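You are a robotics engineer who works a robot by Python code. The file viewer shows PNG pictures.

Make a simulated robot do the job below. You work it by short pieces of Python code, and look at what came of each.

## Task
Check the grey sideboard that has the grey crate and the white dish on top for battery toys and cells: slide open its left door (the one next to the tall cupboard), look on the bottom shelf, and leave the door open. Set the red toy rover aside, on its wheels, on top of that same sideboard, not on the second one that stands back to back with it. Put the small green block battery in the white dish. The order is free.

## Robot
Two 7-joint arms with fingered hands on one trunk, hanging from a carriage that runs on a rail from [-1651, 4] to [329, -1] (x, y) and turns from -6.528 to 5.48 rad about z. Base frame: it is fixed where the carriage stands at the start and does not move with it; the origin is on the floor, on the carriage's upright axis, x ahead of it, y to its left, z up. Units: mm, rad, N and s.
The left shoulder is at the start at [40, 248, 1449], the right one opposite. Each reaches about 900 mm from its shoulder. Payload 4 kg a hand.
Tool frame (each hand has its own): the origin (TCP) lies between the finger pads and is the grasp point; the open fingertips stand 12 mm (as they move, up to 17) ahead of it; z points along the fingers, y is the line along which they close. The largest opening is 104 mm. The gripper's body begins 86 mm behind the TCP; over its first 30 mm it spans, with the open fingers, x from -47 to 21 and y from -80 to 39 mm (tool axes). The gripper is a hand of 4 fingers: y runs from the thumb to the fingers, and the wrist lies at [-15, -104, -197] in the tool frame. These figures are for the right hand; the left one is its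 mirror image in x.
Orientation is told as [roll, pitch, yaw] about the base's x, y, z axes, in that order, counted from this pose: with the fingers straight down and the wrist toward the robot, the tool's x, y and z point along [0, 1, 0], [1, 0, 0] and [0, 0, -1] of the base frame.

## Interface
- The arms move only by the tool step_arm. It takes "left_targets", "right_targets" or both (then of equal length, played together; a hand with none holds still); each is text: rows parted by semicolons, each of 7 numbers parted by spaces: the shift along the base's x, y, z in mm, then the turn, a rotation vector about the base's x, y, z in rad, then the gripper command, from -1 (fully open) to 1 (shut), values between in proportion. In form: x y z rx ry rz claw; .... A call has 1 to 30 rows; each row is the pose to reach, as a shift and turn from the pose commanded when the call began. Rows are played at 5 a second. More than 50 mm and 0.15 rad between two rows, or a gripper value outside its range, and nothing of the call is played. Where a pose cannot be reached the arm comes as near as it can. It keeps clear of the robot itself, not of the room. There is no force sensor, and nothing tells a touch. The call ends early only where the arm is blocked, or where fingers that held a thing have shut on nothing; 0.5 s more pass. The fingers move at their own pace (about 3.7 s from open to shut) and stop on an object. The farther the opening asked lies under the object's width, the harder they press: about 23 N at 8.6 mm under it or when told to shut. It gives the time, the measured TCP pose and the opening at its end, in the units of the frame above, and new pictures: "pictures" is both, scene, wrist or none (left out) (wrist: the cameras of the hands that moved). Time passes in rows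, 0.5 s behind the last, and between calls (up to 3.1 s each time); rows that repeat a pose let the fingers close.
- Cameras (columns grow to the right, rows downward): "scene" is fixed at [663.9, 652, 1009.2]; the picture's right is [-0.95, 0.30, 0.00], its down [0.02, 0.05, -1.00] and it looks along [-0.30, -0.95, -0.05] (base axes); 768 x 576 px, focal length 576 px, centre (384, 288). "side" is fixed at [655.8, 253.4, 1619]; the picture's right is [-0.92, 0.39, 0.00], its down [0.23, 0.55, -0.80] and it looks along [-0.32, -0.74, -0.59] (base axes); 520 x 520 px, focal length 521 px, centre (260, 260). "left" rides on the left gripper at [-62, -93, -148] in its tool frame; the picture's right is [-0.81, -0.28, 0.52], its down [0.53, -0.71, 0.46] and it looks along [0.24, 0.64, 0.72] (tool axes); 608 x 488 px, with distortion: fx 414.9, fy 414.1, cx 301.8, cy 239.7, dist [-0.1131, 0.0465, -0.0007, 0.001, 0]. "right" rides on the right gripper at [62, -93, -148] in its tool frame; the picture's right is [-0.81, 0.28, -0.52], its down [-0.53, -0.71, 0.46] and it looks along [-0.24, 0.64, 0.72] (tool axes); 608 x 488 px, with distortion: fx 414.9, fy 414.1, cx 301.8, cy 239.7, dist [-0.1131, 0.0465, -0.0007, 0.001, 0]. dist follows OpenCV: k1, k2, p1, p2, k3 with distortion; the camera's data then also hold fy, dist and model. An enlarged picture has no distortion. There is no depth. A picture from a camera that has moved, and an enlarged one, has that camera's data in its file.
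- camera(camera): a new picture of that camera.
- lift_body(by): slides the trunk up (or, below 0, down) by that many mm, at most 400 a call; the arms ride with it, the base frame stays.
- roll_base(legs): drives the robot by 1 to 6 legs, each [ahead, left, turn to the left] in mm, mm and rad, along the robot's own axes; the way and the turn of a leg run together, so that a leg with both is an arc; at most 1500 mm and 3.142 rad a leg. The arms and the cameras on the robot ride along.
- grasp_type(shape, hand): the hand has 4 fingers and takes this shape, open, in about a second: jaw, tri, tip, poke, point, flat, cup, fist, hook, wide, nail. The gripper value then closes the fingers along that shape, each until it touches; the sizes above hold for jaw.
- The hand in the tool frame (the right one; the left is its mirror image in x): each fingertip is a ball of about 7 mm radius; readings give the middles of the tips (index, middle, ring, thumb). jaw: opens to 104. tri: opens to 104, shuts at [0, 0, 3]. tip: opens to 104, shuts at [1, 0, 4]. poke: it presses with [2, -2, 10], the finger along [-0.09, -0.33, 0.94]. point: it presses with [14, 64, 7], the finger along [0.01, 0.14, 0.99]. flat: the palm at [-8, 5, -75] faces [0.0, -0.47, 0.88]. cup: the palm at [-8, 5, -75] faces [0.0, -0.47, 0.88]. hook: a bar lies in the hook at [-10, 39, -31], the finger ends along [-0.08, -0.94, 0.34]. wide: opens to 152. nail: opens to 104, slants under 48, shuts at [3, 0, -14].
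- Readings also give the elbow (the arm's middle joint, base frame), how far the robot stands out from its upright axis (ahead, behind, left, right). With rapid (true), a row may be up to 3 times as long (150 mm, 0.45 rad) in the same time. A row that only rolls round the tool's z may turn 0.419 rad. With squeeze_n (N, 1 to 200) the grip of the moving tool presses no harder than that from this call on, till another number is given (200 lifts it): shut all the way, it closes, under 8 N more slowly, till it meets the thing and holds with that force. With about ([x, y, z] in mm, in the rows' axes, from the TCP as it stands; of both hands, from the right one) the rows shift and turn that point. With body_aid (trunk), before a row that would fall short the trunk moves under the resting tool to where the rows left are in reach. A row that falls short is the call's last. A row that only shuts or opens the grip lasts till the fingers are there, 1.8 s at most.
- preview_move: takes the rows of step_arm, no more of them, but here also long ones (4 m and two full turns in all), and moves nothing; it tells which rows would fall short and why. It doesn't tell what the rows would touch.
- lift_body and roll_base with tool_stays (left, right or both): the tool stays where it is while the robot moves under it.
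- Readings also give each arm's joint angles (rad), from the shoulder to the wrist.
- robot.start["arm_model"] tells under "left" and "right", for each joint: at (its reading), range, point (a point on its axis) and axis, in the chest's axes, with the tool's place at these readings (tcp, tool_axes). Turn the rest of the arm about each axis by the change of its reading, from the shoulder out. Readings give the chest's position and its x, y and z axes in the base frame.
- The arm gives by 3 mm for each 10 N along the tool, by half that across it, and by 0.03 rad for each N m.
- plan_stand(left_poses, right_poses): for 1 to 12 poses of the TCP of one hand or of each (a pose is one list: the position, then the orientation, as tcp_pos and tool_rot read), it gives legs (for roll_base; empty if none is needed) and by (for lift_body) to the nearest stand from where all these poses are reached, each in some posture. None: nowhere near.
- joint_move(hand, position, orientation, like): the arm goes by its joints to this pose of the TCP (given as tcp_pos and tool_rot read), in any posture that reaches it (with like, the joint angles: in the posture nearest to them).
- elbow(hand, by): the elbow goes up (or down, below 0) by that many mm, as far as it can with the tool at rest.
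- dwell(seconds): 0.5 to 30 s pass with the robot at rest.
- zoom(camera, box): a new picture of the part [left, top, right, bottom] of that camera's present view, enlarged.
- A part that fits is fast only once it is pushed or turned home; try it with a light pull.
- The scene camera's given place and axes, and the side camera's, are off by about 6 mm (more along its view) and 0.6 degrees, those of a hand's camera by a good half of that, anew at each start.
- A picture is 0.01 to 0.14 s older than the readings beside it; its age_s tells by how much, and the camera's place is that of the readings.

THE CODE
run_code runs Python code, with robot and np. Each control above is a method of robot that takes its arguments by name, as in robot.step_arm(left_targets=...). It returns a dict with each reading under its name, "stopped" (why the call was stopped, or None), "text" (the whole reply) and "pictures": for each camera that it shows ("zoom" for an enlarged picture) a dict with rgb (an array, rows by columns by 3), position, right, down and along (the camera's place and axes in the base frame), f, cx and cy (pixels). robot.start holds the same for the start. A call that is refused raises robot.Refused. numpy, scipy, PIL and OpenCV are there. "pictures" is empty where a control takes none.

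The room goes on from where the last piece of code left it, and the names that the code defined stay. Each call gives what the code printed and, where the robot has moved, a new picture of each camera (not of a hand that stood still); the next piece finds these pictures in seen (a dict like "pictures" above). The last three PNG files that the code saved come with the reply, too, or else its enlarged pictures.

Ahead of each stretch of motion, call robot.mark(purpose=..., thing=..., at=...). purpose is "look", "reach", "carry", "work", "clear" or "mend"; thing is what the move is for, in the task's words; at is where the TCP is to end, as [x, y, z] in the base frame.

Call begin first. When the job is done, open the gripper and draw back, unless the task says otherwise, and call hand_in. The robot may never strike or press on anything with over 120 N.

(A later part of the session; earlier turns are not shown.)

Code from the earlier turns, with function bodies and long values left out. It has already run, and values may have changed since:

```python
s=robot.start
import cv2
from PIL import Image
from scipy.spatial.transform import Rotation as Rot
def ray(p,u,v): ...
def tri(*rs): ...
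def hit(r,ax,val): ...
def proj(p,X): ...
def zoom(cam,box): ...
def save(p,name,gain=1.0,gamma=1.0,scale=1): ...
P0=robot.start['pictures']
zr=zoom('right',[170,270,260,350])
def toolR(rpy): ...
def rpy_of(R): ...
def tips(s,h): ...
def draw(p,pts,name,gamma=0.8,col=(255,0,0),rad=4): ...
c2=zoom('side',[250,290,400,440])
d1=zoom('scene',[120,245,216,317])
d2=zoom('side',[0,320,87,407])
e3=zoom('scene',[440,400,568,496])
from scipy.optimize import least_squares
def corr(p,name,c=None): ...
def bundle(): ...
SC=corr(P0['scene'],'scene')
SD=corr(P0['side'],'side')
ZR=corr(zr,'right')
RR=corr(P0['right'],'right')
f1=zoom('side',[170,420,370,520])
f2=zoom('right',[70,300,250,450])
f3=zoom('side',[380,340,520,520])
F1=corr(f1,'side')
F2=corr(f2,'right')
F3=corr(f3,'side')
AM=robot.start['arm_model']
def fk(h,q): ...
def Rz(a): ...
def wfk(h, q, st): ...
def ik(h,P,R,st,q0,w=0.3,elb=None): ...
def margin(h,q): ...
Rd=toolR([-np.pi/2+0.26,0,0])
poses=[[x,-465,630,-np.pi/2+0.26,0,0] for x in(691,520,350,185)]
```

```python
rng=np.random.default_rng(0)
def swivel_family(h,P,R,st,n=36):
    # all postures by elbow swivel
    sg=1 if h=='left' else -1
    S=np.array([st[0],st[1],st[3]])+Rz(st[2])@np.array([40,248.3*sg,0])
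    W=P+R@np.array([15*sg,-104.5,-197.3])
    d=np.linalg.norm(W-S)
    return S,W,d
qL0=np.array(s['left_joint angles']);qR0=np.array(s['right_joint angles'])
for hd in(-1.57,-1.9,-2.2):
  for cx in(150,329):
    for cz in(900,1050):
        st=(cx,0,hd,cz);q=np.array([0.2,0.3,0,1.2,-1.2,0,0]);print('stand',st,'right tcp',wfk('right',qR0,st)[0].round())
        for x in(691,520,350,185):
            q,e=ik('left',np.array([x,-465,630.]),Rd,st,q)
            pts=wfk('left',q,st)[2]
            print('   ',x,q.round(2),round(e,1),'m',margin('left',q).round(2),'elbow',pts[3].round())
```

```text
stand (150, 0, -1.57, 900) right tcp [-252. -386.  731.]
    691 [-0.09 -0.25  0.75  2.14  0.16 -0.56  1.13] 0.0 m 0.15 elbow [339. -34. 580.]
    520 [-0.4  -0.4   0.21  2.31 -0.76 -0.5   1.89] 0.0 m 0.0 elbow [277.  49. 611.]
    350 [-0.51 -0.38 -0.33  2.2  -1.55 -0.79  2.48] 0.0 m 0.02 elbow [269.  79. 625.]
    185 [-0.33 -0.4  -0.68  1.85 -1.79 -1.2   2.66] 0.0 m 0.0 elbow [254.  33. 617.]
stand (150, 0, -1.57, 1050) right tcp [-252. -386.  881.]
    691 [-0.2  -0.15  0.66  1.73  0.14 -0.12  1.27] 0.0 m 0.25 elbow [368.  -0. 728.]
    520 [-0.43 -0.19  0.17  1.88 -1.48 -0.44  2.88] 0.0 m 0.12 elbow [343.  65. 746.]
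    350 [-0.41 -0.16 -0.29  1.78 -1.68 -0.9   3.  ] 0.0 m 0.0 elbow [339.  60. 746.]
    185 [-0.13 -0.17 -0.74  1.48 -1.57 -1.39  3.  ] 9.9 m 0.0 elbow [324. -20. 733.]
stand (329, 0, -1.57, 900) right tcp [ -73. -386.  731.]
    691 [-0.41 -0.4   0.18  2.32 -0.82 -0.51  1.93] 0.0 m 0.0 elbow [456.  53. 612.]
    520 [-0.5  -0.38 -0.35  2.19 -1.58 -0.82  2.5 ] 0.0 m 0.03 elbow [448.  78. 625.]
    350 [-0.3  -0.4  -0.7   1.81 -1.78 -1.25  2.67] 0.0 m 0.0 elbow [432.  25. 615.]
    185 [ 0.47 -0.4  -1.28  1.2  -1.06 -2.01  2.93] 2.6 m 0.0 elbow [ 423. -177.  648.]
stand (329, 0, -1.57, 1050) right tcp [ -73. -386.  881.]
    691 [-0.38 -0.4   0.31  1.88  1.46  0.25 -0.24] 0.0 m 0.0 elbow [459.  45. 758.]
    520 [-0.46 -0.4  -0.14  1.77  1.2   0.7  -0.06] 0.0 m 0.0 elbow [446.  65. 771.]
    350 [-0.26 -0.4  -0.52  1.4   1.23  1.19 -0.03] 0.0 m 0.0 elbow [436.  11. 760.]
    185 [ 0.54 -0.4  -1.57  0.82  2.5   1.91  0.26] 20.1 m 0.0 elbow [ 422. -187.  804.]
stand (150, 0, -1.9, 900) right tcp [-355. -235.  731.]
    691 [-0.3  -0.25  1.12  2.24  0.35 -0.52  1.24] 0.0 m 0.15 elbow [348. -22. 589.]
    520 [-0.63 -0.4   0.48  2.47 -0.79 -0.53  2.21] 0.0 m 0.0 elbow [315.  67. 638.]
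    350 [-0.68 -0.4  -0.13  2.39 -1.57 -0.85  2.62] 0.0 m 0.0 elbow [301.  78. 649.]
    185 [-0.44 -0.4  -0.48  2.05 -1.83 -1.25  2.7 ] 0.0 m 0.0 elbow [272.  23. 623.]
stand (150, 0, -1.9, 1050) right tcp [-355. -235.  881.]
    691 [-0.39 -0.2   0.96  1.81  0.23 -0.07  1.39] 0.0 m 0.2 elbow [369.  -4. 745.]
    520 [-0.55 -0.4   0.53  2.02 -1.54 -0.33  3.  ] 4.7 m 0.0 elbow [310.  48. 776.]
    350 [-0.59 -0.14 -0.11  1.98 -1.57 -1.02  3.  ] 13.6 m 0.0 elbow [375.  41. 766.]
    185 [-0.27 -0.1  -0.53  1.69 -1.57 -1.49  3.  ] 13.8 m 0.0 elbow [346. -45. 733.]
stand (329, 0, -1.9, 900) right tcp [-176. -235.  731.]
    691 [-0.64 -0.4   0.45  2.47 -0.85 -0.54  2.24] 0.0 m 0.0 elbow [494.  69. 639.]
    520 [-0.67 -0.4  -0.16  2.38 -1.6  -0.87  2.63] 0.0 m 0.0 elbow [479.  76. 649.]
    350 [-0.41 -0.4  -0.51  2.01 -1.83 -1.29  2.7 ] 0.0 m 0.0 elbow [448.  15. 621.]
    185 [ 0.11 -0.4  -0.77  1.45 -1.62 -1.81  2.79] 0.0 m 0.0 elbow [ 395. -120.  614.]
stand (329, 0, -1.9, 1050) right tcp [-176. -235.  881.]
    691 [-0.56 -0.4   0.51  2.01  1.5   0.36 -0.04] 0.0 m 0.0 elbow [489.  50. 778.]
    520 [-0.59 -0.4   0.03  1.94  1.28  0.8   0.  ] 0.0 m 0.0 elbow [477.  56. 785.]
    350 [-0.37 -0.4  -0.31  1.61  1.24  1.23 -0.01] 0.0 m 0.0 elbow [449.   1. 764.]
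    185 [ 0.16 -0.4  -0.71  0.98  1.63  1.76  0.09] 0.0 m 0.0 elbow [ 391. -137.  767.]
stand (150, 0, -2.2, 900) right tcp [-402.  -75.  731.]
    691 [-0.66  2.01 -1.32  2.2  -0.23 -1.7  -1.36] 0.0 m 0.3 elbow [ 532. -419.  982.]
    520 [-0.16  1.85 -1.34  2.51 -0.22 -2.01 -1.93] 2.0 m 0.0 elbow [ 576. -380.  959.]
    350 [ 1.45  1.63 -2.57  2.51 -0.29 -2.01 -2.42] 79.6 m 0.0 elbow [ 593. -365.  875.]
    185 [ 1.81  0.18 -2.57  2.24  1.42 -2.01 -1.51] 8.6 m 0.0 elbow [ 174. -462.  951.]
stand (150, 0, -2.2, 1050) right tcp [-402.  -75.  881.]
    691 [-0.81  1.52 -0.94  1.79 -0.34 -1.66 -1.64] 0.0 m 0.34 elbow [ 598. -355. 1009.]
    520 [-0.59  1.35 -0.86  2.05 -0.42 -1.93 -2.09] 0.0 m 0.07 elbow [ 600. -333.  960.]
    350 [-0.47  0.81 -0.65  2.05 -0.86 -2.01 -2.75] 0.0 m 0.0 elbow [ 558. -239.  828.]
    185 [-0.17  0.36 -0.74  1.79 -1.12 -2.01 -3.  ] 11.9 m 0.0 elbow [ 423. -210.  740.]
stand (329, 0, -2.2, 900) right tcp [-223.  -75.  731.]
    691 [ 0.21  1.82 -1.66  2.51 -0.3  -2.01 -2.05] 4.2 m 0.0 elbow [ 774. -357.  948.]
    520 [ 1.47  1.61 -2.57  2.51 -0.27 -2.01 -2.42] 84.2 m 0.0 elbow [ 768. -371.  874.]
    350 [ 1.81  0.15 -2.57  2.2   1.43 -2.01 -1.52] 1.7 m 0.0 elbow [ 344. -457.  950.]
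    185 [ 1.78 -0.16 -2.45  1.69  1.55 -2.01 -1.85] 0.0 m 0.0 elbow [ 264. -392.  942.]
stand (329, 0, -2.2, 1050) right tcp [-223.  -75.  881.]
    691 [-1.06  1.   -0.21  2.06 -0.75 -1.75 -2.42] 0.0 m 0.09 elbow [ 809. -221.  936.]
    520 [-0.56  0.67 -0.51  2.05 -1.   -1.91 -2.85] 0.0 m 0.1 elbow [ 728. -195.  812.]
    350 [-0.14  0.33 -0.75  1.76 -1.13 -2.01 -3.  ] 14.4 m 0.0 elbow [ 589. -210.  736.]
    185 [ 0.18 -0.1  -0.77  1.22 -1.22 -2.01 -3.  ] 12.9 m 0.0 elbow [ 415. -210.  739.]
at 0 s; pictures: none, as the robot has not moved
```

```python
def ortho(p,z,x0,x1,y0,y1,mm=4,gamma=.7,grid=200):
    xs=np.arange(x0,x1,mm);ys=np.arange(y1,y0,-mm)
    X,Y=np.meshgrid(xs,ys);P=np.c_[X.ravel(),Y.ravel(),np.full(X.size,z)]
    uv=proj(p,P);D=P-np.array(p['position']);zz=D@np.array(p['along'])/np.linalg.norm(D,axis=1)
    uv[zz<0.6]=-10
    im=cv2.remap(p['rgb'],uv[:,0].reshape(X.shape).astype(np.float32),uv[:,1].reshape(X.shape).astype(np.float32),cv2.INTER_CUBIC)
    im=(255*(im/255.)**gamma).astype(np.uint8)
    if grid:
        for gx in np.arange(np.ceil(x0/grid)*grid,x1,grid):
            u=int(round((gx-x0)/mm));cv2.line(im,(u,0),(u,im.shape[0]),(255,255,0),1);cv2.putText(im,str(int(gx)),(u+2,12),0,.4,(255,255,0),1)
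        for gy in np.arange(np.ceil(y0/grid)*grid,y1,grid):
            v=int(round((y1-gy)/mm));cv2.line(im,(0,v),(im.shape[1],v),(255,255,0),1);cv2.putText(im,str(int(gy)),(2,v-2),0,.4,(255,255,0),1)
    return im
ims=[ortho(p,0,-1600,2400,-1000,1400,mm=4,grid=400) for p in(P0['left'],RR,SD)]
o=ims[0].copy()
for im in ims[1:]:
    m=o.sum(2)==0;o[m]=im[m]
Image.fromarray(o).save('a.png')
```

```text
at 0 s; pictures: a.png
```

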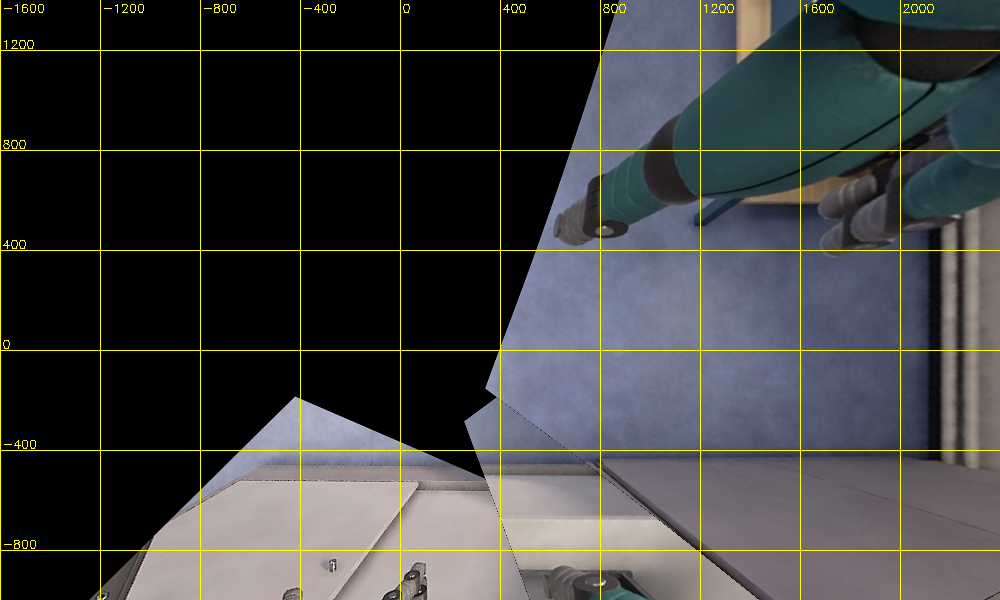

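```python
from scipy.spatial.transform import Slerp
from scipy.interpolate import CubicSpline
def track(h,q,st,path,k=0.05):
    lo,hi=np.array(AM[h]['range']).T;mid=(lo+hi)/2;out=[]
    for P,R in path:
        u=(q-mid)/((hi-lo)/2)
        q,e=ik(h,P,R,st,q-k*u**5*2,w=1.0)
        out.append((q,e))
    return out
def line(P0_,R0_,P1,R1,n):
    sl=Slerp([0,1],Rot.from_matrix([R0_,R1]))
    return [(np.array(P0_)+(np.array(P1)-np.array(P0_))*t,sl(t).as_matrix()) for t in np.linspace(0,1,n+1)[1:]]
def show(h,st,path,out,every=1):
    for i,((P,R),(q,e)) in enumerate(zip(path,out)):
        if i%every==every-1 or i==len(path)-1:
            pts=wfk(h,q,st)[2];print(i,P.round(),q.round(2),'e',round(e,1),'m',margin(h,q).round(2),'elb',pts[3].round(),'wr',pts[5].round())
for st in[(0,0,-2.1,1049),(0,0,-1.85,1049)]:
  for pit in(0.26,):
    Rd=toolR([-np.pi/2+pit,0,0])
    p,R,_,_=wfk('left',qL0,st)
    print(st,p.round(),wfk('right',qR0,st)[0].round())
    path=line(p,R,[691,-385,650],Rd,18)+line([691,-385,650],Rd,[691,-465,630],Rd,3)+line([691,-465,630],Rd,[185,-465,630],Rd,12)
    show('left',st,path,track('left',qL0,st,path),3)
```

```text
(0, 0, -2.1, 1049) [-265. -376.  836.] [-541. -130.  880.]
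2 [-106. -377.  805.] [ 0.2   0.34 -0.8   2.51 -0.35 -1.91  1.03] e 13.8 m 0.0 elb [ 227. -276.  746.] wr [ -45. -254.  971.]
5 [  54. -379.  774.] [-0.8   0.35 -0.43  2.51 -1.12 -1.02  1.59] e 90.5 m 0.0 elb [382. -36. 813.] wr [  72. -205.  814.]
8 [ 213. -380.  743.] [ 0.95  1.66 -2.57  2.51 -1.13 -1.71  3.  ] e 42.1 m 0.0 elb [ 487. -303. 1034.] wr [ 263. -180.  790.]
11 [ 372. -382.  712.] [ 1.35  2.57 -2.57  2.49 -1.01 -0.91  3.  ] e 68.6 m 0.0 elb [ 491.  -30. 1080.] wr [ 340. -220.  824.]
14 [ 532. -383.  681.] [ 1.6   2.57 -2.5   2.19 -0.63 -0.92  3.  ] e 137.6 m 0.0 elb [ 492.  -31. 1018.] wr [ 411. -280.  781.]
17 [ 691. -385.  650.] [ 1.83  2.57 -2.27  1.42 -0.14 -0.14  3.  ] e 143.7 m 0.0 elb [488. -47. 964.] wr [ 654. -290.  770.]
20 [ 691. -465.  630.] [ 2.06  2.57 -2.29  1.39 -0.32 -0.24  3.  ] e 102.5 m 0.0 elb [474. -69. 909.] wr [ 624. -340.  738.]
23 [ 564. -465.  630.] [ 1.97  2.57 -2.47  1.89 -0.38 -0.81  3.  ] e 120.6 m 0.0 elb [478. -57. 926.] wr [ 457. -362.  750.]
26 [ 438. -465.  630.] [ 1.93  2.57 -2.57  2.2  -0.43 -1.06  3.  ] e 121.8 m 0.0 elb [479. -51. 934.] wr [ 354. -343.  779.]
29 [ 312. -465.  630.] [ 1.84  2.57 -2.57  2.43 -0.39 -1.11  3.  ] e 156.0 m 0.0 elb [483. -43. 954.] wr [ 303. -317.  824.]
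32 [ 185. -465.  630.] [ 1.83  2.35 -2.57  2.51 -0.26 -1.21  3.  ] e 217.3 m 0.0 elb [ 506. -107.  969.] wr [ 259. -330.  852.]
(0, 0, -1.85, 1049) [-164. -430.  836.] [-492. -260.  880.]
2 [ -21. -422.  805.] [ 0.19  0.31 -0.68  2.48 -0.25 -1.83  0.95] e 0.0 m 0.03 elb [ 283. -208.  744.] wr [  28. -286.  975.]
5 [ 121. -415.  774.] [-0.48  0.28 -0.24  2.51 -0.47 -1.13  1.1 ] e 63.4 m 0.0 elb [341. -17. 757.] wr [ 132. -279.  866.]
8 [ 264. -407.  743.] [-0.79 -0.4   0.5   2.51  0.63 -0.52  0.12] e 32.3 m 0.0 elb [173. 114. 816.] wr [ 292. -218.  813.]
11 [ 406. -400.  712.] [-0.81 -0.28  0.78  2.35  0.96 -0.36  0.3 ] e 0.0 m 0.12 elb [219. 119. 814.] wr [ 388. -189.  786.]
14 [ 549. -392.  681.] [-0.82 -0.04  0.87  2.    1.36 -0.1   0.37] e 0.0 m 0.33 elb [301. 105. 812.] wr [ 488. -183.  731.]
17 [ 691. -385.  650.] [-0.52  0.06  1.13  1.59  1.73 -0.21  0.14] e 0.0 m 0.47 elb [315.  22. 763.] wr [ 586. -190.  686.]
20 [ 691. -465.  630.] [-0.39  0.2   1.01  1.44  1.63 -0.1   0.2 ] e 0.0 m 0.6 elb [342. -32. 753.] wr [ 586. -270.  666.]
23 [ 564. -465.  630.] [-0.21 -0.22  1.1   1.77  1.1  -0.21  0.38] e 0.0 m 0.18 elb [200. -41. 731.] wr [ 460. -270.  666.]
26 [ 438. -465.  630.] [-0.51 -0.28  0.63  1.95  1.78  0.25 -0.23] e 0.0 m 0.12 elb [195.  40. 760.] wr [ 333. -270.  666.]
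29 [ 312. -465.  630.] [-0.58 -0.38  0.3   2.    1.44  0.5  -0.05] e 0.0 m 0.03 elb [161.  61. 778.] wr [ 207. -270.  666.]
32 [ 185. -465.  630.] [-0.57 -0.4  -0.01  1.91  1.27  0.8  -0.01] e 0.0 m 0.0 elb [143.  57. 781.] wr [  80. -270.  666.]
at 0 s; pictures: none, as the robot has not moved
```

```python
def best_post(h,P,R,st,q0,neg=True):
    lo,hi=np.array(AM[h]['range']).T;mid=(lo+hi)/2
    def res(q):
        p,Rq,pts,_=wfk(h,q,st);u=(q-mid)/((hi-lo)/2)
        return np.r_[p-P,300*Rot.from_matrix(Rq@R.T).as_rotvec(),3*u**3]
    sol=least_squares(res,np.clip(q0,lo+1e-3,hi-1e-3),bounds=(lo,hi));return sol.x,np.linalg.norm(sol.fun[:6])
for st in[(0,0,-2.1,1150),(0,0,-2.1,1200),(0,0,-1.9,1150),(100,0,-2.1,1220)]:
  for pit in(0.1,0.26):
    Rd=toolR([-np.pi/2+pit,0,0]);print(st,pit)
    q=np.array([-0.2,0.3,0.7,1.2,0,-0.4,1.5])
    for x in(691,520,350,185):
        q,e=best_post('left',np.array([x,-465,630.]),Rd,st,q);pts=wfk('left',q,st)[2]
        print('   ',x,q.round(2),round(e,1),'m',margin('left',q).round(2),'elbow',pts[3].round())
```

```text
(0, 0, -2.1, 1150) 0.1
    691 [-0.47  0.36  0.94  0.7   0.38  0.67  1.84] 0.0 m 0.66 elbow [ 372. -129.  879.]
    520 [-0.66  0.09  0.61  1.33  1.1   0.68  1.1 ] 0.0 m 0.49 elbow [322. -31. 880.]
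    350 [-0.69  0.18  0.09  1.54  1.54  1.13  0.69] 0.0 m 0.46 elbow [338. -36. 885.]
    185 [-0.48  0.1  -0.22  1.49  1.55  1.41  0.5 ] 0.0 m 0.51 elbow [279. -69. 849.]
(0, 0, -2.1, 1150) 0.26
    691 [-0.54  0.29  0.99  0.92  0.33  0.41  1.76] 0.0 m 0.61 elbow [366. -97. 881.]
    520 [-0.69  0.03  0.67  1.47  1.28  0.5   0.79] 0.0 m 0.43 elbow [314. -13. 885.]
    350 [-0.75  0.17  0.12  1.67  1.7   1.04  0.45] 0.0 m 0.4 elbow [343. -21. 896.]
    185 [-0.52  0.12 -0.22  1.63  1.69  1.37  0.29] 0.0 m 0.53 elbow [291. -60. 855.]
(0, 0, -2.1, 1200) 0.1
    691 [-0.26  0.53  0.87  0.19  0.28  0.9   1.91] 14.5 m 0.15 elbow [ 378. -210.  936.]
    520 [-0.06  0.39  0.52  0.03  0.62  1.22  1.72] 49.3 m 0.0 elbow [ 308. -238.  905.]
    350 [0.1  0.15 0.52 0.03 0.65 1.44 1.49] 80.0 m 0.0 elbow [ 222. -242.  886.]
    185 [ 0.24 -0.08  0.38  0.03  0.83  1.6   1.25] 72.6 m 0.0 elbow [ 128. -243.  892.]
(0, 0, -2.1, 1200) 0.26
    691 [-0.41  0.46  0.78  0.47  0.46  0.66  1.77] 0.0 m 0.44 elbow [ 382. -164.  934.]
    520 [-0.61  0.11  0.59  1.23  1.17  0.61  0.97] 0.0 m 0.52 elbow [323. -47. 923.]
    350 [-0.64  0.2   0.06  1.45  1.65  1.07  0.58] 0.0 m 0.51 elbow [334. -50. 927.]
    185 [-0.43  0.11 -0.24  1.4   1.67  1.36  0.43] 0.0 m 0.51 elbow [273. -81. 894.]
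(0, 0, -1.9, 1150) 0.1
    691 [-0.37  0.45  0.63  0.78  0.6   0.62  1.64] 0.0 m 0.75 elbow [396. -93. 875.]
    520 [-0.55  0.21  0.4   1.33  1.19  0.68  0.96] 0.0 m 0.6 elbow [343. -11. 867.]
    350 [-0.54  0.27 -0.08  1.5   1.54  1.11  0.6 ] 0.0 m 0.62 elbow [344. -18. 865.]
    185 [-0.34  0.12 -0.38  1.41  1.53  1.37  0.45] 0.0 m 0.52 elbow [275. -52. 835.]
(0, 0, -1.9, 1150) 0.26
    691 [-0.43  0.37  0.76  0.99  0.52  0.35  1.54] 0.0 m 0.73 elbow [385. -67. 872.]
    520 [-0.58  0.15  0.49  1.47  1.39  0.5   0.62] 0.0 m 0.55 elbow [330.   6. 869.]
    350 [-0.59  0.26 -0.04  1.63  1.71  1.02  0.35] 0.0 m 0.56 elbow [349.  -3. 872.]
    185 [-0.38  0.14 -0.37  1.55  1.68  1.32  0.23] 0.0 m 0.54 elbow [285. -41. 840.]
(100, 0, -2.1, 1220) 0.1
    691 [-0.38  0.31  0.63  0.62  0.73  0.85  1.58] 0.0 m 0.58 elbow [ 439. -139.  929.]
    520 [-0.54  0.21  0.17  1.11  1.37  1.06  1.01] 0.0 m 0.61 elbow [425. -79. 933.]
    350 [-0.41  0.13 -0.15  1.17  1.51  1.33  0.76] 0.0 m 0.53 elbow [377. -93. 912.]
    185 [-0.13 -0.04 -0.38  0.93  1.55  1.56  0.68] 0.0 m 0.36 elbow [ 280. -137.  895.]
(100, 0, -2.1, 1220) 0.26
    691 [-0.47  0.2   0.78  0.9   0.68  0.57  1.4 ] 0.0 m 0.6 elbow [429. -97. 930.]
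    520 [-0.62  0.19  0.22  1.29  1.51  0.91  0.75] 0.0 m 0.53 elbow [433. -54. 945.]
    350 [-0.48  0.16 -0.15  1.35  1.67  1.26  0.54] 0.0 m 0.56 elbow [396. -78. 921.]
    185 [-0.2  -0.01 -0.38  1.13  1.67  1.49  0.46] 0.0 m 0.4 elbow [ 302. -120.  897.]
at 0 s; pictures: none, as the robot has not moved
```

```python
HP=np.array([[-24,74,11],[47,74,11],[-24,74,-40],[47,74,-40],[0,-68,11],[-62,-93,-148],[47,39,-100],[-21,39,-100]],float) # left hand hull points
for st in[(0,0,-2.3,1100),(0,0,-2.3,1050),(0,0,-2.4,1080)]:
    Rd=toolR([-np.pi/2+0.15,0,0]);print(st)
    q=np.array([-0.5,0.3,1.0,1.0,0.3,0.4,1.7])
    qg=None
    for P in([686,-375,640],[691,-465,630],[520,-465,630],[350,-465,630],[185,-465,630]):
        q,e=best_post('left',np.array(P,float),Rd,st,q);pts=wfk('left',q,st)[2]
        if qg is None:qg=q
        print('   ',P,q.round(2),round(e,1),'m',margin('left',q).round(2),'elbow',pts[3].round())
    for t in np.linspace(0,1,11):
        p,R,pts,_=wfk('left',qL0+(qg-qL0)*t,st);print('      ',round(t,1),p.round(),'hand ymin',(p+HP@R.T)[:,1].min().round(),'elb',pts[3].round(),'wr',pts[5].round())
```

```text
(0, 0, -2.3, 1100)
    [686, -375, 640] [-0.75 -0.01  1.29  1.06  0.12  0.57  2.11] 0.0 m 0.39 elbow [322. -51. 858.]
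    [691, -465, 630] [-0.66  0.16  1.24  0.95  0.21  0.49  1.99] 0.0 m 0.49 elbow [ 342. -110.  844.]
    [520, -465, 630] [-0.82 -0.12  0.85  1.54  1.18  0.54  1.04] 0.0 m 0.28 elbow [295. -18. 863.]
    [350, -465, 630] [-0.94  0.03  0.28  1.8   1.63  1.08  0.61] 0.0 m 0.21 elbow [335. -25. 885.]
    [185, -465, 630] [-0.71  0.08 -0.08  1.8   1.65  1.45  0.38] 0.0 m 0.44 elbow [302. -70. 835.]
       0.0 [-334. -316.  887.] hand ymin -402.0 elb [  -4. -313.  843.] wr [-254. -248. 1084.]
       0.1 [-359. -376.  841.] hand ymin -470.0 elb [  22. -293.  821.] wr [-256. -328. 1034.]
       0.2 [-355. -446.  779.] hand ymin -535.0 elb [  52. -271.  802.] wr [-234. -401.  962.]
       0.3 [-315. -516.  703.] hand ymin -600.0 elb [  84. -247.  787.] wr [-185. -458.  876.]
       0.4 [-235. -576.  619.] hand ymin -656.0 elb [ 118. -221.  778.] wr [-108. -492.  784.]
       0.5 [-115. -615.  541.] hand ymin -689.0 elb [ 153. -194.  774.] wr [  -8. -498.  699.]
       0.6 [  38. -625.  480.] hand ymin -692.0 elb [ 190. -165.  777.] wr [ 110. -476.  630.]
       0.7 [ 213. -603.  453.] hand ymin -658.0 elb [ 226. -135.  787.] wr [ 238. -426.  588.]
       0.8 [ 392. -549.  469.] hand ymin -590.0 elb [ 260. -106.  804.] wr [ 365. -356.  577.]
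       0.9 [ 556. -470.  532.] hand ymin -497.0 elb [293. -78. 827.] wr [ 482. -270.  600.]
       1.0 [ 686. -375.  640.] hand ymin -389.0 elb [322. -51. 858.] wr [ 581. -178.  655.]
(0, 0, -2.3, 1050)
    [686, -375, 640] [-0.84 -0.09  1.29  1.28  0.14  0.44  2.15] 0.0 m 0.31 elbow [318. -19. 827.]
    [691, -465, 630] [-0.74  0.08  1.26  1.19  0.26  0.35  1.99] 0.0 m 0.41 elbow [340. -75. 808.]
    [520, -465, 630] [-0.87 -0.19  0.91  1.73  1.31  0.44  0.89] 0.0 m 0.21 elbow [286.   5. 827.]
    [350, -465, 630] [-1.03 -0.02  0.33  1.99  1.68  1.04  0.5 ] 0.0 m 0.12 elbow [335.  -1. 857.]
    [185, -465, 630] [-0.79  0.08 -0.08  1.99  1.66  1.45  0.27] 0.0 m 0.36 elbow [316. -56. 801.]
       0.0 [-334. -316.  837.] hand ymin -402.0 elb [  -4. -313.  793.] wr [-254. -248. 1034.]
       0.1 [-357. -369.  796.] hand ymin -463.0 elb [  22. -290.  769.] wr [-252. -324.  988.]
       0.2 [-353. -434.  739.] hand ymin -523.0 elb [  52. -264.  750.] wr [-229. -393.  921.]
       0.3 [-315. -500.  668.] hand ymin -585.0 elb [  84. -236.  735.] wr [-180. -447.  839.]
       0.4 [-237. -559.  589.] hand ymin -639.0 elb [ 118. -206.  727.] wr [-105. -478.  751.]
       0.5 [-119. -598.  513.] hand ymin -671.0 elb [ 154. -175.  725.] wr [  -8. -484.  669.]
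       0.6 [  34. -610.  454.] hand ymin -675.0 elb [ 190. -142.  730.] wr [ 108. -461.  604.]
       0.7 [ 210. -590.  429.] hand ymin -642.0 elb [ 226. -109.  743.] wr [ 234. -414.  565.]
       0.8 [ 391. -539.  449.] hand ymin -578.0 elb [259. -77. 763.] wr [ 362. -346.  559.]
       0.9 [ 556. -464.  521.] hand ymin -489.0 elb [291. -47. 792.] wr [ 480. -265.  590.]
       1.0 [ 686. -375.  640.] hand ymin -389.0 elb [318. -19. 827.] wr [ 581. -178.  655.]
(0, 0, -2.4, 1080)
    [686, -375, 640] [-0.8  -0.07  1.38  1.06  0.08  0.57  2.2 ] 0.0 m 0.33 elbow [311. -60. 848.]
    [691, -465, 630] [-0.72  0.1   1.34  0.96  0.17  0.49  2.07] 0.0 m 0.43 elbow [ 331. -115.  835.]
    [520, -465, 630] [-0.87 -0.2   0.93  1.58  1.19  0.52  1.08] 0.0 m 0.2 elbow [284. -20. 859.]
    [350, -465, 630] [-1.04 -0.04  0.34  1.87  1.66  1.08  0.63] 0.0 m 0.12 elbow [331. -29. 890.]
    [185, -465, 630] [-0.82  0.05 -0.02  1.9   1.67  1.47  0.39] 0.0 m 0.34 elbow [307. -76. 836.]
       0.0 [-364. -281.  867.] hand ymin -365.0 elb [ -35. -311.  823.] wr [-277. -221. 1064.]
       0.1 [-395. -340.  822.] hand ymin -434.0 elb [  -7. -292.  800.] wr [-288. -303. 1014.]
       0.2 [-396. -412.  758.] hand ymin -503.0 elb [  24. -271.  781.] wr [-272. -379.  941.]
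       0.3 [-360. -487.  678.] hand ymin -571.0 elb [  58. -248.  766.] wr [-225. -441.  851.]
       0.4 [-279. -552.  589.] hand ymin -634.0 elb [  94. -223.  757.] wr [-148. -479.  756.]
       0.5 [-155. -597.  506.] hand ymin -671.0 elb [ 133. -196.  754.] wr [ -44. -490.  668.]
       0.6 [   7. -613.  444.] hand ymin -679.0 elb [ 172. -169.  758.] wr [  82. -470.  599.]
       0.7 [ 192. -596.  419.] hand ymin -650.0 elb [ 210. -140.  770.] wr [ 218. -424.  560.]
       0.8 [ 382. -545.  442.] hand ymin -585.0 elb [ 247. -112.  789.] wr [ 354. -354.  556.]
       0.9 [ 554. -468.  518.] hand ymin -495.0 elb [281. -85. 815.] wr [ 478. -270.  588.]
       1.0 [ 686. -375.  640.] hand ymin -389.0 elb [311. -60. 848.] wr [ 581. -178.  655.]
at 0 s; pictures: none, as the robot has not moved
```

```python
pv=robot.preview_move(right_targets='50 100 -50 0 0 0 -1; 150 150 -400 -1.4 0 0 -1; 150 150 -900 -1.4 0 0 -1')
print({k:v for k,v in pv.items()})
HPR=HP*[-1,1,1]
for st in[(150,0,0,1050),(250,0,0,1050),(325,0,0,1050)]:
    Rd=toolR([-np.pi/2+0.0,0,0]);print(st)
    q=np.array([-0.2,0.2,0,1.2,1.5,-1,-1.0])
    qg=None
    for P in([686,-375,640],[691,-465,630],[520,-465,630],[350,-465,630],[185,-465,630]):
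        q,e=best_post('right',np.array(P,float),Rd,st,q);pts=wfk('right',q,st)[2]
        if qg is None:qg=q
        print('   ',P,q.round(2),round(e,1),'m',margin('right',q).round(2),'elbow',pts[3].round())
    for t in np.linspace(0,1,11):
        p,R,pts,_=wfk('right',qR0+(qg-qR0)*t,(0,0,0,1449));print('      ',round(t,1),p.round(),'hand ymin',(p+HPR@R.T)[:,1].min().round(),'elb',pts[3].round(),'wr',pts[5].round())
```

```text
{'stopped': None, 'text': 'right hand would fall short: row 3 (row 3: the arm is stretched; short by 497.0 mm and 0.0 rad; the last pose is in reach with the trunk moved by -500.0 mm; with body_aid the robot looks for a place from which the rows are in reach)\nright fingertips at the last pose, as now bent (base frame): [[593.0, -253.0, 374.0], [594.0, -257.0, 390.0], [594.0, -256.0, 408.0], [476.0, -253.0, 380.0]]', 'right hand would fall short': 'row 3 (row 3: the arm is stretched; short by 497.0 mm and 0.0 rad; the last pose is in reach with the trunk moved by -500.0 mm; with body_aid the robot looks for a place from which the rows are in reach)', 'right fingertips at the last pose, as now bent (base frame)': [[593.0, -253.0, 374.0], [594.0, -257.0, 390.0], [594.0, -256.0, 408.0], [476.0, -253.0, 380.0]], 'pictures': {}}
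(150, 0, 0, 1050)
    [686, -375, 640] [ 0.14  0.21 -0.45  1.38 -1.36 -1.32  0.15] 0.0 m 0.61 elbow [ 261. -301.  736.]
    [691, -465, 630] [ 0.12  0.32 -0.34  1.35 -1.31 -1.18  0.22] 0.0 m 0.72 elbow [ 256. -341.  745.]
    [520, -465, 630] [-0.42  0.36 -0.21  1.82 -1.42 -1.22  0.26] 0.0 m 0.69 elbow [  93. -355.  758.]
    [350, -465, 630] [-0.89  0.49 -0.23  2.03 -1.53 -1.41  0.52] 0.0 m 0.26 elbow [ -16. -395.  845.]
    [185, -465, 630] [-1.12  0.78 -0.51  1.99 -1.5  -1.87  0.86] 0.1 m 0.03 elbow [ -16. -466.  921.]
       0.0 [ 385. -402. 1280.] hand ymin -449.0 elb [  50. -478. 1218.] wr [ 281. -416. 1478.]
       0.1 [ 416. -433. 1242.] hand ymin -491.0 elb [  55. -463. 1205.] wr [ 314. -425. 1441.]
       0.2 [ 437. -461. 1199.] hand ymin -526.0 elb [  61. -448. 1192.] wr [ 346. -426. 1400.]
       0.3 [ 451. -482. 1155.] hand ymin -553.0 elb [  68. -432. 1181.] wr [ 374. -418. 1355.]
       0.4 [ 460. -496. 1114.] hand ymin -569.0 elb [  74. -415. 1171.] wr [ 399. -402. 1308.]
       0.5 [ 466. -502. 1080.] hand ymin -575.0 elb [  80. -397. 1162.] wr [ 419. -378. 1260.]
       0.6 [ 473. -499. 1055.] hand ymin -569.0 elb [  87. -378. 1154.] wr [ 433. -347. 1213.]
       0.7 [ 482. -487. 1039.] hand ymin -548.0 elb [  93. -360. 1147.] wr [ 442. -309. 1168.]
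       0.8 [ 497. -464. 1032.] hand ymin -512.0 elb [ 100. -340. 1142.] wr [ 444. -268. 1126.]
       0.9 [ 516. -427. 1033.] hand ymin -458.0 elb [ 106. -321. 1138.] wr [ 441. -223. 1088.]
       1.0 [ 536. -375. 1039.] hand ymin -386.0 elb [ 111. -301. 1135.] wr [ 432. -178. 1054.]
(250, 0, 0, 1050)
    [686, -375, 640] [-0.17  0.22 -0.38  1.69 -1.46 -1.33  0.13] 0.0 m 0.62 elbow [ 263. -309.  731.]
    [691, -465, 630] [-0.2   0.34 -0.24  1.66 -1.37 -1.2   0.21] 0.0 m 0.74 elbow [ 257. -348.  742.]
    [520, -465, 630] [-0.71  0.41 -0.2   1.97 -1.5  -1.3   0.39] 0.0 m 0.44 elbow [ 118. -372.  803.]
    [350, -465, 630] [-1.06  0.69 -0.39  2.04 -1.51 -1.7   0.73] 0.0 m 0.09 elbow [  80. -447.  900.]
    [185, -465, 630] [-1.15  0.77 -0.66  1.82 -1.51 -2.01  1.07] 13.9 m 0.0 elbow [  74. -460.  927.]
       0.0 [ 385. -402. 1280.] hand ymin -449.0 elb [  50. -478. 1218.] wr [ 281. -416. 1478.]
       0.1 [ 408. -431. 1240.] hand ymin -488.0 elb [  48. -464. 1205.] wr [ 307. -419. 1439.]
       0.2 [ 421. -457. 1196.] hand ymin -522.0 elb [  45. -449. 1192.] wr [ 331. -415. 1397.]
       0.3 [ 426. -478. 1154.] hand ymin -548.0 elb [  42. -433. 1181.] wr [ 350. -405. 1351.]
       0.4 [ 426. -492. 1116.] hand ymin -564.0 elb [  39. -417. 1170.] wr [ 364. -388. 1304.]
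       0.5 [ 422. -500. 1085.] hand ymin -571.0 elb [  36. -400. 1161.] wr [ 373. -365. 1257.]
       0.6 [ 419. -498. 1061.] hand ymin -564.0 elb [  32. -383. 1152.] wr [ 377. -336. 1210.]
       0.7 [ 418. -486. 1046.] hand ymin -544.0 elb [  27. -365. 1145.] wr [ 374. -302. 1165.]
       0.8 [ 421. -463. 1038.] hand ymin -508.0 elb [  23. -346. 1139.] wr [ 365. -264. 1124.]
       0.9 [ 428. -426. 1036.] hand ymin -456.0 elb [  18. -328. 1134.] wr [ 351. -222. 1086.]
       1.0 [ 436. -375. 1039.] hand ymin -386.0 elb [  13. -309. 1130.] wr [ 332. -178. 1054.]
(325, 0, 0, 1050)
    [686, -375, 640] [-0.39  0.25 -0.37  1.85 -1.54 -1.36  0.18] 0.0 m 0.65 elbow [ 270. -317.  746.]
    [691, -465, 630] [-0.43  0.36 -0.21  1.83 -1.43 -1.22  0.26] 0.0 m 0.69 elbow [ 265. -356.  759.]
    [520, -465, 630] [-0.9   0.5  -0.24  2.03 -1.53 -1.43  0.53] 0.0 m 0.25 elbow [ 158. -397.  848.]
    [350, -465, 630] [-1.13  0.79 -0.53  1.98 -1.51 -1.89  0.88] 0.1 m 0.02 elbow [ 159. -467.  923.]
    [185, -465, 630] [-1.15  0.65 -0.69  1.57 -1.52 -2.01  1.24] 41.8 m 0.0 elbow [ 128. -429.  918.]
       0.0 [ 385. -402. 1280.] hand ymin -449.0 elb [  50. -478. 1218.] wr [ 281. -416. 1478.]
       0.1 [ 402. -429. 1236.] hand ymin -486.0 elb [  42. -465. 1205.] wr [ 304. -415. 1437.]
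       0.2 [ 409. -454. 1191.] hand ymin -519.0 elb [  34. -450. 1193.] wr [ 323. -408. 1392.]
       0.3 [ 408. -474. 1149.] hand ymin -544.0 elb [  25. -436. 1183.] wr [ 336. -396. 1345.]
       0.4 [ 400. -489. 1111.] hand ymin -560.0 elb [  15. -420. 1173.] wr [ 343. -378. 1297.]
       0.5 [ 389. -496. 1081.] hand ymin -566.0 elb [   5. -404. 1165.] wr [ 344. -355. 1249.]
       0.6 [ 379. -495. 1059.] hand ymin -560.0 elb [  -6. -387. 1158.] wr [ 338. -327. 1202.]
       0.7 [ 370. -483. 1045.] hand ymin -539.0 elb [ -18. -370. 1152.] wr [ 327. -295. 1158.]
       0.8 [ 365. -460. 1038.] hand ymin -504.0 elb [ -30. -353. 1148.] wr [ 309. -259. 1118.]
       0.9 [ 362. -424. 1036.] hand ymin -453.0 elb [ -42. -335. 1146.] wr [ 285. -219. 1083.]
       1.0 [ 361. -375. 1039.] hand ymin -386.0 elb [ -55. -317. 1145.] wr [ 257. -178. 1054.]
at 0 s; pictures: scene, side
```

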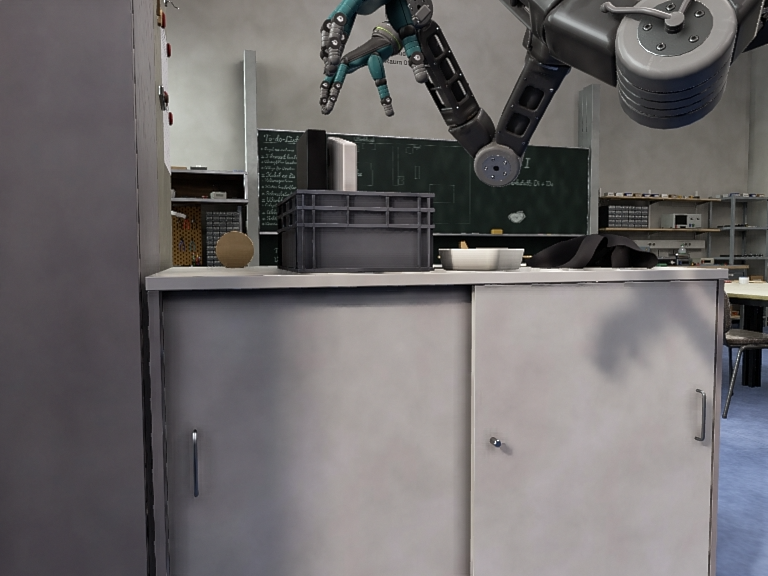

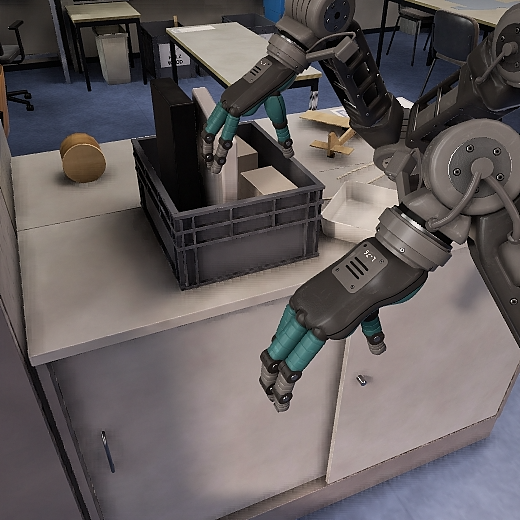

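```python
def jac(h,q,st):
    p,R,pts,ax=wfk(h,q,st)
    return p,R,np.vstack([np.cross(ax,p-pts).T,300*ax.T])
def dls_track(h,q,st,path,W=None,k=0,qref=None,sub=4,lam=15):
    lo,hi=np.array(AM[h]['range']).T;W=np.ones(7) if W is None else W;out=[];q=q.copy()
    for P,R in path:
        for it in range(12):
            p,Rq,J=jac(h,q,st);e=np.r_[P-p,300*Rot.from_matrix(R@Rq.T).as_rotvec()]
            n=np.linalg.norm(e)
            if n<.2 and it>1:break
            if n>15:e*=15/n
            Wi=1/W
            for _ in range(3):
                Jp=(Wi[:,None]*J.T)@np.linalg.inv((J*Wi)@J.T+lam**2*np.eye(6));dq=Jp@e
                if k and it<2:dq+=(np.eye(7)-Jp@J)@(k*(qref-q))
                bad=(q+dq<lo)|(q+dq>hi)
                if not bad.any():break
                Wi=np.where(bad,1e-4,Wi)
            q=np.clip(q+dq,lo,hi)
        out.append((q.copy(),n))
    return out
def opt_path(h,qa,qb,st,cost,n=14,free_end=None):
    lo,hi=np.array(AM[h]['range']).T
    Q0=np.linspace(qa,qb,n+1)[1:-1]
    def res(x):
        Q=np.vstack([qa,x.reshape(-1,7),qb]);F=[wfk(h,q,st) for q in Q]
        P=np.array([f[0] for f in F])
        r=[np.diff(Q,axis=0).ravel()*100,np.diff(Q,2,axis=0).ravel()*200,np.diff(P,axis=0).ravel()*.5,np.diff(P,2,axis=0).ravel()*.7]
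        r+=[np.concatenate([cost(f) for f in F[1:-1]]),300*np.maximum(0,.2-np.minimum(Q-lo,hi-Q))[2:-1].ravel()]
        return np.concatenate(r)
    sol=least_squares(res,Q0.ravel(),max_nfev=25)
    return np.vstack([qa,sol.x.reshape(-1,7),qb])
st=(120,0,-2.3,1120);Rd=toolR([-np.pi/2+0.15,0,0])
qg,e=best_post('left',np.array([680,-375,645.]),Rd,st,np.array([-0.5,0.3,1.0,1.0,0.3,0.4,1.7]));print(qg.round(2),e)
import time;t0=time.time()
Q=opt_path('left',qL0,qg,st,lambda f:2*np.maximum(0,-385-(f[0]+HP@f[1].T)[:,1]),n=10)
print(time.time()-t0)
for q in Q:
    p,R,pts,_=wfk('left',q,st);print(q.round(2),p.round(),rpy_of(R).round(2),'ymin',(p+HP@R.T)[:,1].min().round(),'elb',pts[3].round())
cs=CubicSpline(np.linspace(0,1,len(Q)),Q)
path=[wfk('left',cs(t),st)[:2] for t in np.linspace(0,1,29)[1:]]
full=path+line(*path[-1],[691,-465,630],Rd,3)+line([691,-465,630],Rd,[185,-465,630],Rd,12)
show('left',st,full,dls_track('left',qL0,st,full),4)
for i in range(4):
    W=np.exp(rng.uniform(-.8,.8,7));o=dls_track('left',qL0,st,full,W=W,k=[0,0,.03,.03][i],qref=np.array([0,.3,0,1.5,0,0,0]))
    print(i,o[27][0].round(2),o[-1][0].round(2),max(e for q,e in o),min(wfk('left',q,st)[2][3][1] for q,e in o))
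```

```text
[-0.91 -0.19  0.89  1.44  0.86  0.6   1.44] 0.03984734026922502
1.6814842224121094
[ 0.58 -0.06 -0.8   2.01 -0.1  -2.01  0.76] [-214. -316.  907.] [-0.   0.  -2.3] ymin -402.0 elb [ 116. -313.  863.]
[ 0.21 -0.06 -0.58  2.1   0.03 -1.9   0.83] [-165. -292.  815.] [-0.28  0.31 -2.21] ymin -389.0 elb [ 191. -241.  809.]
[-0.13 -0.05 -0.35  2.16  0.16 -1.75  0.91] [-101. -284.  731.] [-0.47  0.59 -2.04] ymin -386.0 elb [ 268. -167.  795.]
[-0.43 -0.06 -0.12  2.17  0.27 -1.55  1.  ] [ -24. -285.  656.] [-0.53  0.78 -1.75] ymin -385.0 elb [ 332. -101.  813.]
[-0.66 -0.09  0.09  2.14  0.38 -1.32  1.08] [  65. -294.  592.] [-0.48  0.88 -1.36] ymin -387.0 elb [376. -48. 846.]
[-0.83 -0.13  0.28  2.06  0.49 -1.05  1.17] [ 164. -309.  542.] [-0.42  0.86 -0.94] ymin -380.0 elb [401. -10. 881.]
[-0.94 -0.18  0.43  1.95  0.59 -0.76  1.25] [ 272. -325.  509.] [-0.45  0.77 -0.61] ymin -378.0 elb [409.  16. 909.]
[-1.   -0.22  0.56  1.82  0.68 -0.44  1.32] [ 383. -339.  498.] [-0.6   0.63 -0.37] ymin -386.0 elb [407.  31. 924.]
[-1.01 -0.25  0.66  1.69  0.76 -0.1   1.38] [ 493. -350.  516.] [-0.84  0.46 -0.21] ymin -389.0 elb [403.  37. 929.]
[-0.98 -0.25  0.77  1.57  0.82  0.26  1.42] [ 594. -362.  567.] [-1.12  0.24 -0.11] ymin -390.0 elb [403.  33. 923.]
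[-0.91 -0.19  0.89  1.44  0.86  0.6   1.44] [ 680. -375.  645.] [-1.42 -0.   -0.  ] ymin -389.0 elb [412.  13. 908.]
3 [-139. -287.  778.] [ 0.09 -0.   -0.51  2.13  0.14 -1.83  0.92] e 0.2 m 0.18 elb [ 231. -226.  799.] wr [ -56. -318.  984.]
7 [ -36. -284.  666.] [-0.37  0.02 -0.18  2.17  0.3  -1.56  1.05] e 0.1 m 0.34 elb [ 339. -128.  807.] wr [  66. -346.  856.]
11 [  92. -298.  576.] [-0.72 -0.06  0.13  2.12  0.43 -1.23  1.14] e 0.1 m 0.34 elb [395. -42. 857.] wr [ 209. -327.  765.]
15 [ 240. -321.  517.] [-0.91 -0.19  0.41  1.99  0.56 -0.86  1.19] e 0.1 m 0.21 elb [398.  13. 900.] wr [ 342. -280.  712.]
19 [ 399. -341.  499.] [-0.96 -0.28  0.63  1.8   0.75 -0.43  1.21] e 0.2 m 0.12 elb [387.  36. 918.] wr [ 443. -220.  682.]
23 [ 552. -356.  541.] [-1.01 -0.24  0.7   1.62  0.95  0.12  1.27] e 0.2 m 0.14 elb [409.  35. 930.] wr [ 512. -175.  666.]
27 [ 680. -375.  645.] [-0.95 -0.16  0.84  1.44  0.95  0.64  1.39] e 0.0 m 0.2 elb [423.  13. 915.] wr [ 575. -178.  660.]
31 [ 649. -465.  630.] [-0.74 -0.12  0.91  1.44  1.    0.52  1.18] e 0.0 m 0.28 elb [405. -32. 868.] wr [ 544. -268.  645.]
35 [ 480. -465.  630.] [-0.66 -0.4   0.74  1.71  1.06  0.62  0.81] e 0.0 m 0.01 elb [313.   2. 863.] wr [ 376. -268.  645.]
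39 [ 312. -465.  630.] [-0.63 -0.4   0.32  1.73  1.19  0.99  0.51] e 0.2 m 0.01 elb [296.  -1. 859.] wr [ 207. -268.  645.]
42 [ 185. -465.  630.] [-0.47 -0.4   0.1   1.58  1.19  1.25  0.4 ] e 0.0 m 0.01 elb [260. -33. 838.] wr [  80. -268.  645.]
0 [-1.03 -0.09  0.71  1.44  1.14  0.72  1.31] [-0.47 -0.4   0.11  1.58  1.19  1.25  0.4 ] 0.19980944459612232 -289.68905592713134
1 [-0.71 -0.31  1.18  1.44  0.32  0.48  1.78] [-0.47 -0.4   0.11  1.58  1.19  1.25  0.4 ] 0.19984779829050328 -307.27467639979426
2 [-0.87 -0.23  0.96  1.44  0.74  0.56  1.51] [-0.47 -0.4   0.11  1.58  1.19  1.25  0.4 ] 0.18482609051319895 -294.74267308018045
3 [-1.03 -0.09  0.71  1.44  1.14  0.72  1.31] [-0.47 -0.37  0.08  1.58  1.22  1.27  0.39] 0.19469814501364385 -278.8903220963557
at 0 s; pictures: none, as the robot has not moved
```

```python
robot.mark(purpose='reach',thing='left door of the grey sideboard',at=[691,-465,630])
S=robot.roll_base(legs=[[0,0,-2.3]])
print(S['text'])
```

```text
time: 5.8
left_tcp_pos: [-334.8, -315.8, 1235.9]
left_tool_rot: [0.0, 0.0, -2.299]
left_gripper_width: 103.6
left_shape: jaw
left_fingertips: [[-5.6, 58.5, 3.3], [11.0, 58.7, 3.7], [27.4, 60.1, -0.2], [0.5, -59.3, 1.9]]
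left_joint angles: [0.585, -0.065, -0.799, 2.007, -0.098, -2.009, 0.756]
left_elbow: [-5.0, -312.4, 1192.8]
right_tcp_pos: [-555.4, -19.4, 1280.3]
right_tool_rot: [-0.001, 0.0, -2.3]
right_gripper_width: 103.5
right_shape: jaw
right_fingertips: [[5.8, 58.4, 3.1], [-11.4, 58.8, 3.9], [-27.9, 58.7, -0.5], [0.4, -59.2, 2.6]]
right_joint angles: [-0.07, 0.731, 0.578, 2.428, 0.935, -1.817, 0.25]
right_elbow: [-388.0, 281.0, 1218.6]
trunk travel left (down, up): [-571.0, 192.0]
robot x, y, heading: [-0.3, 1.9, -2.293]
stands out: [534.0, 94.0, 314.0, 555.0]
chest position: [0.9, -1.4, 1448.6]
chest axes: [[-0.6655, -0.7464, -0.0001], [0.7464, -0.6655, -0.0001], [0.0, -0.0001, 1.0]]
at 6 s; pictures: scene, right, left, side
```

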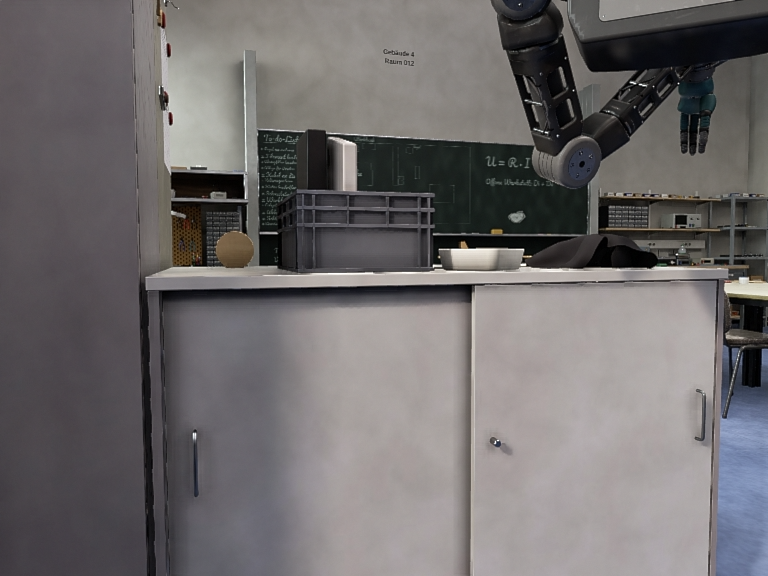

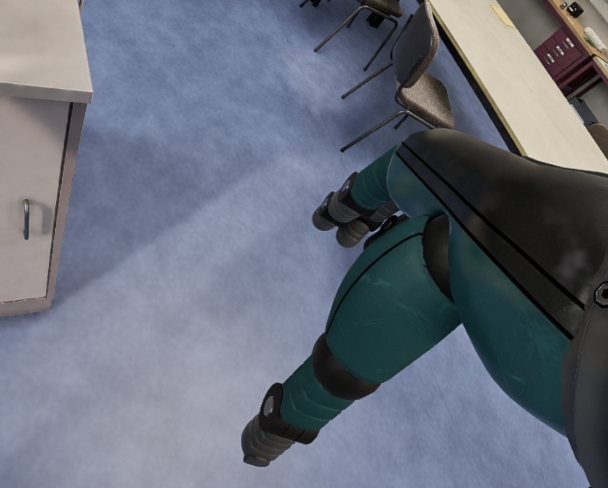

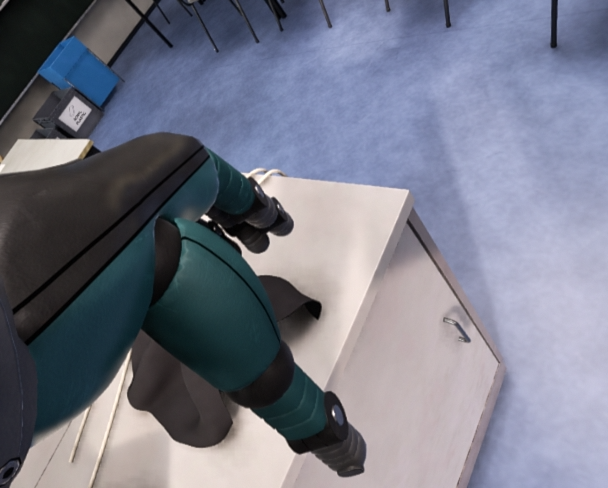

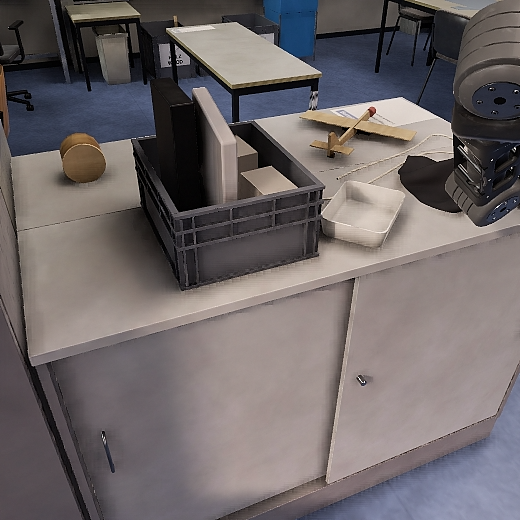

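```python
P1=dict(seen)
g1=zoom('side',[310,165,420,275]);g2=zoom('left',[375,165,475,245]);g3=zoom('right',[40,55,140,135])
g4=zoom('scene',[420,215,548,311]);g5=zoom('left',[410,290,530,386]);g6=zoom('right',[0,180,100,260]);g7=zoom('scene',[640,240,768,336]);g8=zoom('scene',[640,370,768,466])
save(g1,'a.png',scale=2)
save(np.hstack([g2['rgb'],g3['rgb']]),'b.png')
save(np.hstack([g7['rgb'],g4['rgb']]),'c.png')
```

```text
at 6 s; pictures: a.png, b.png, c.png
```

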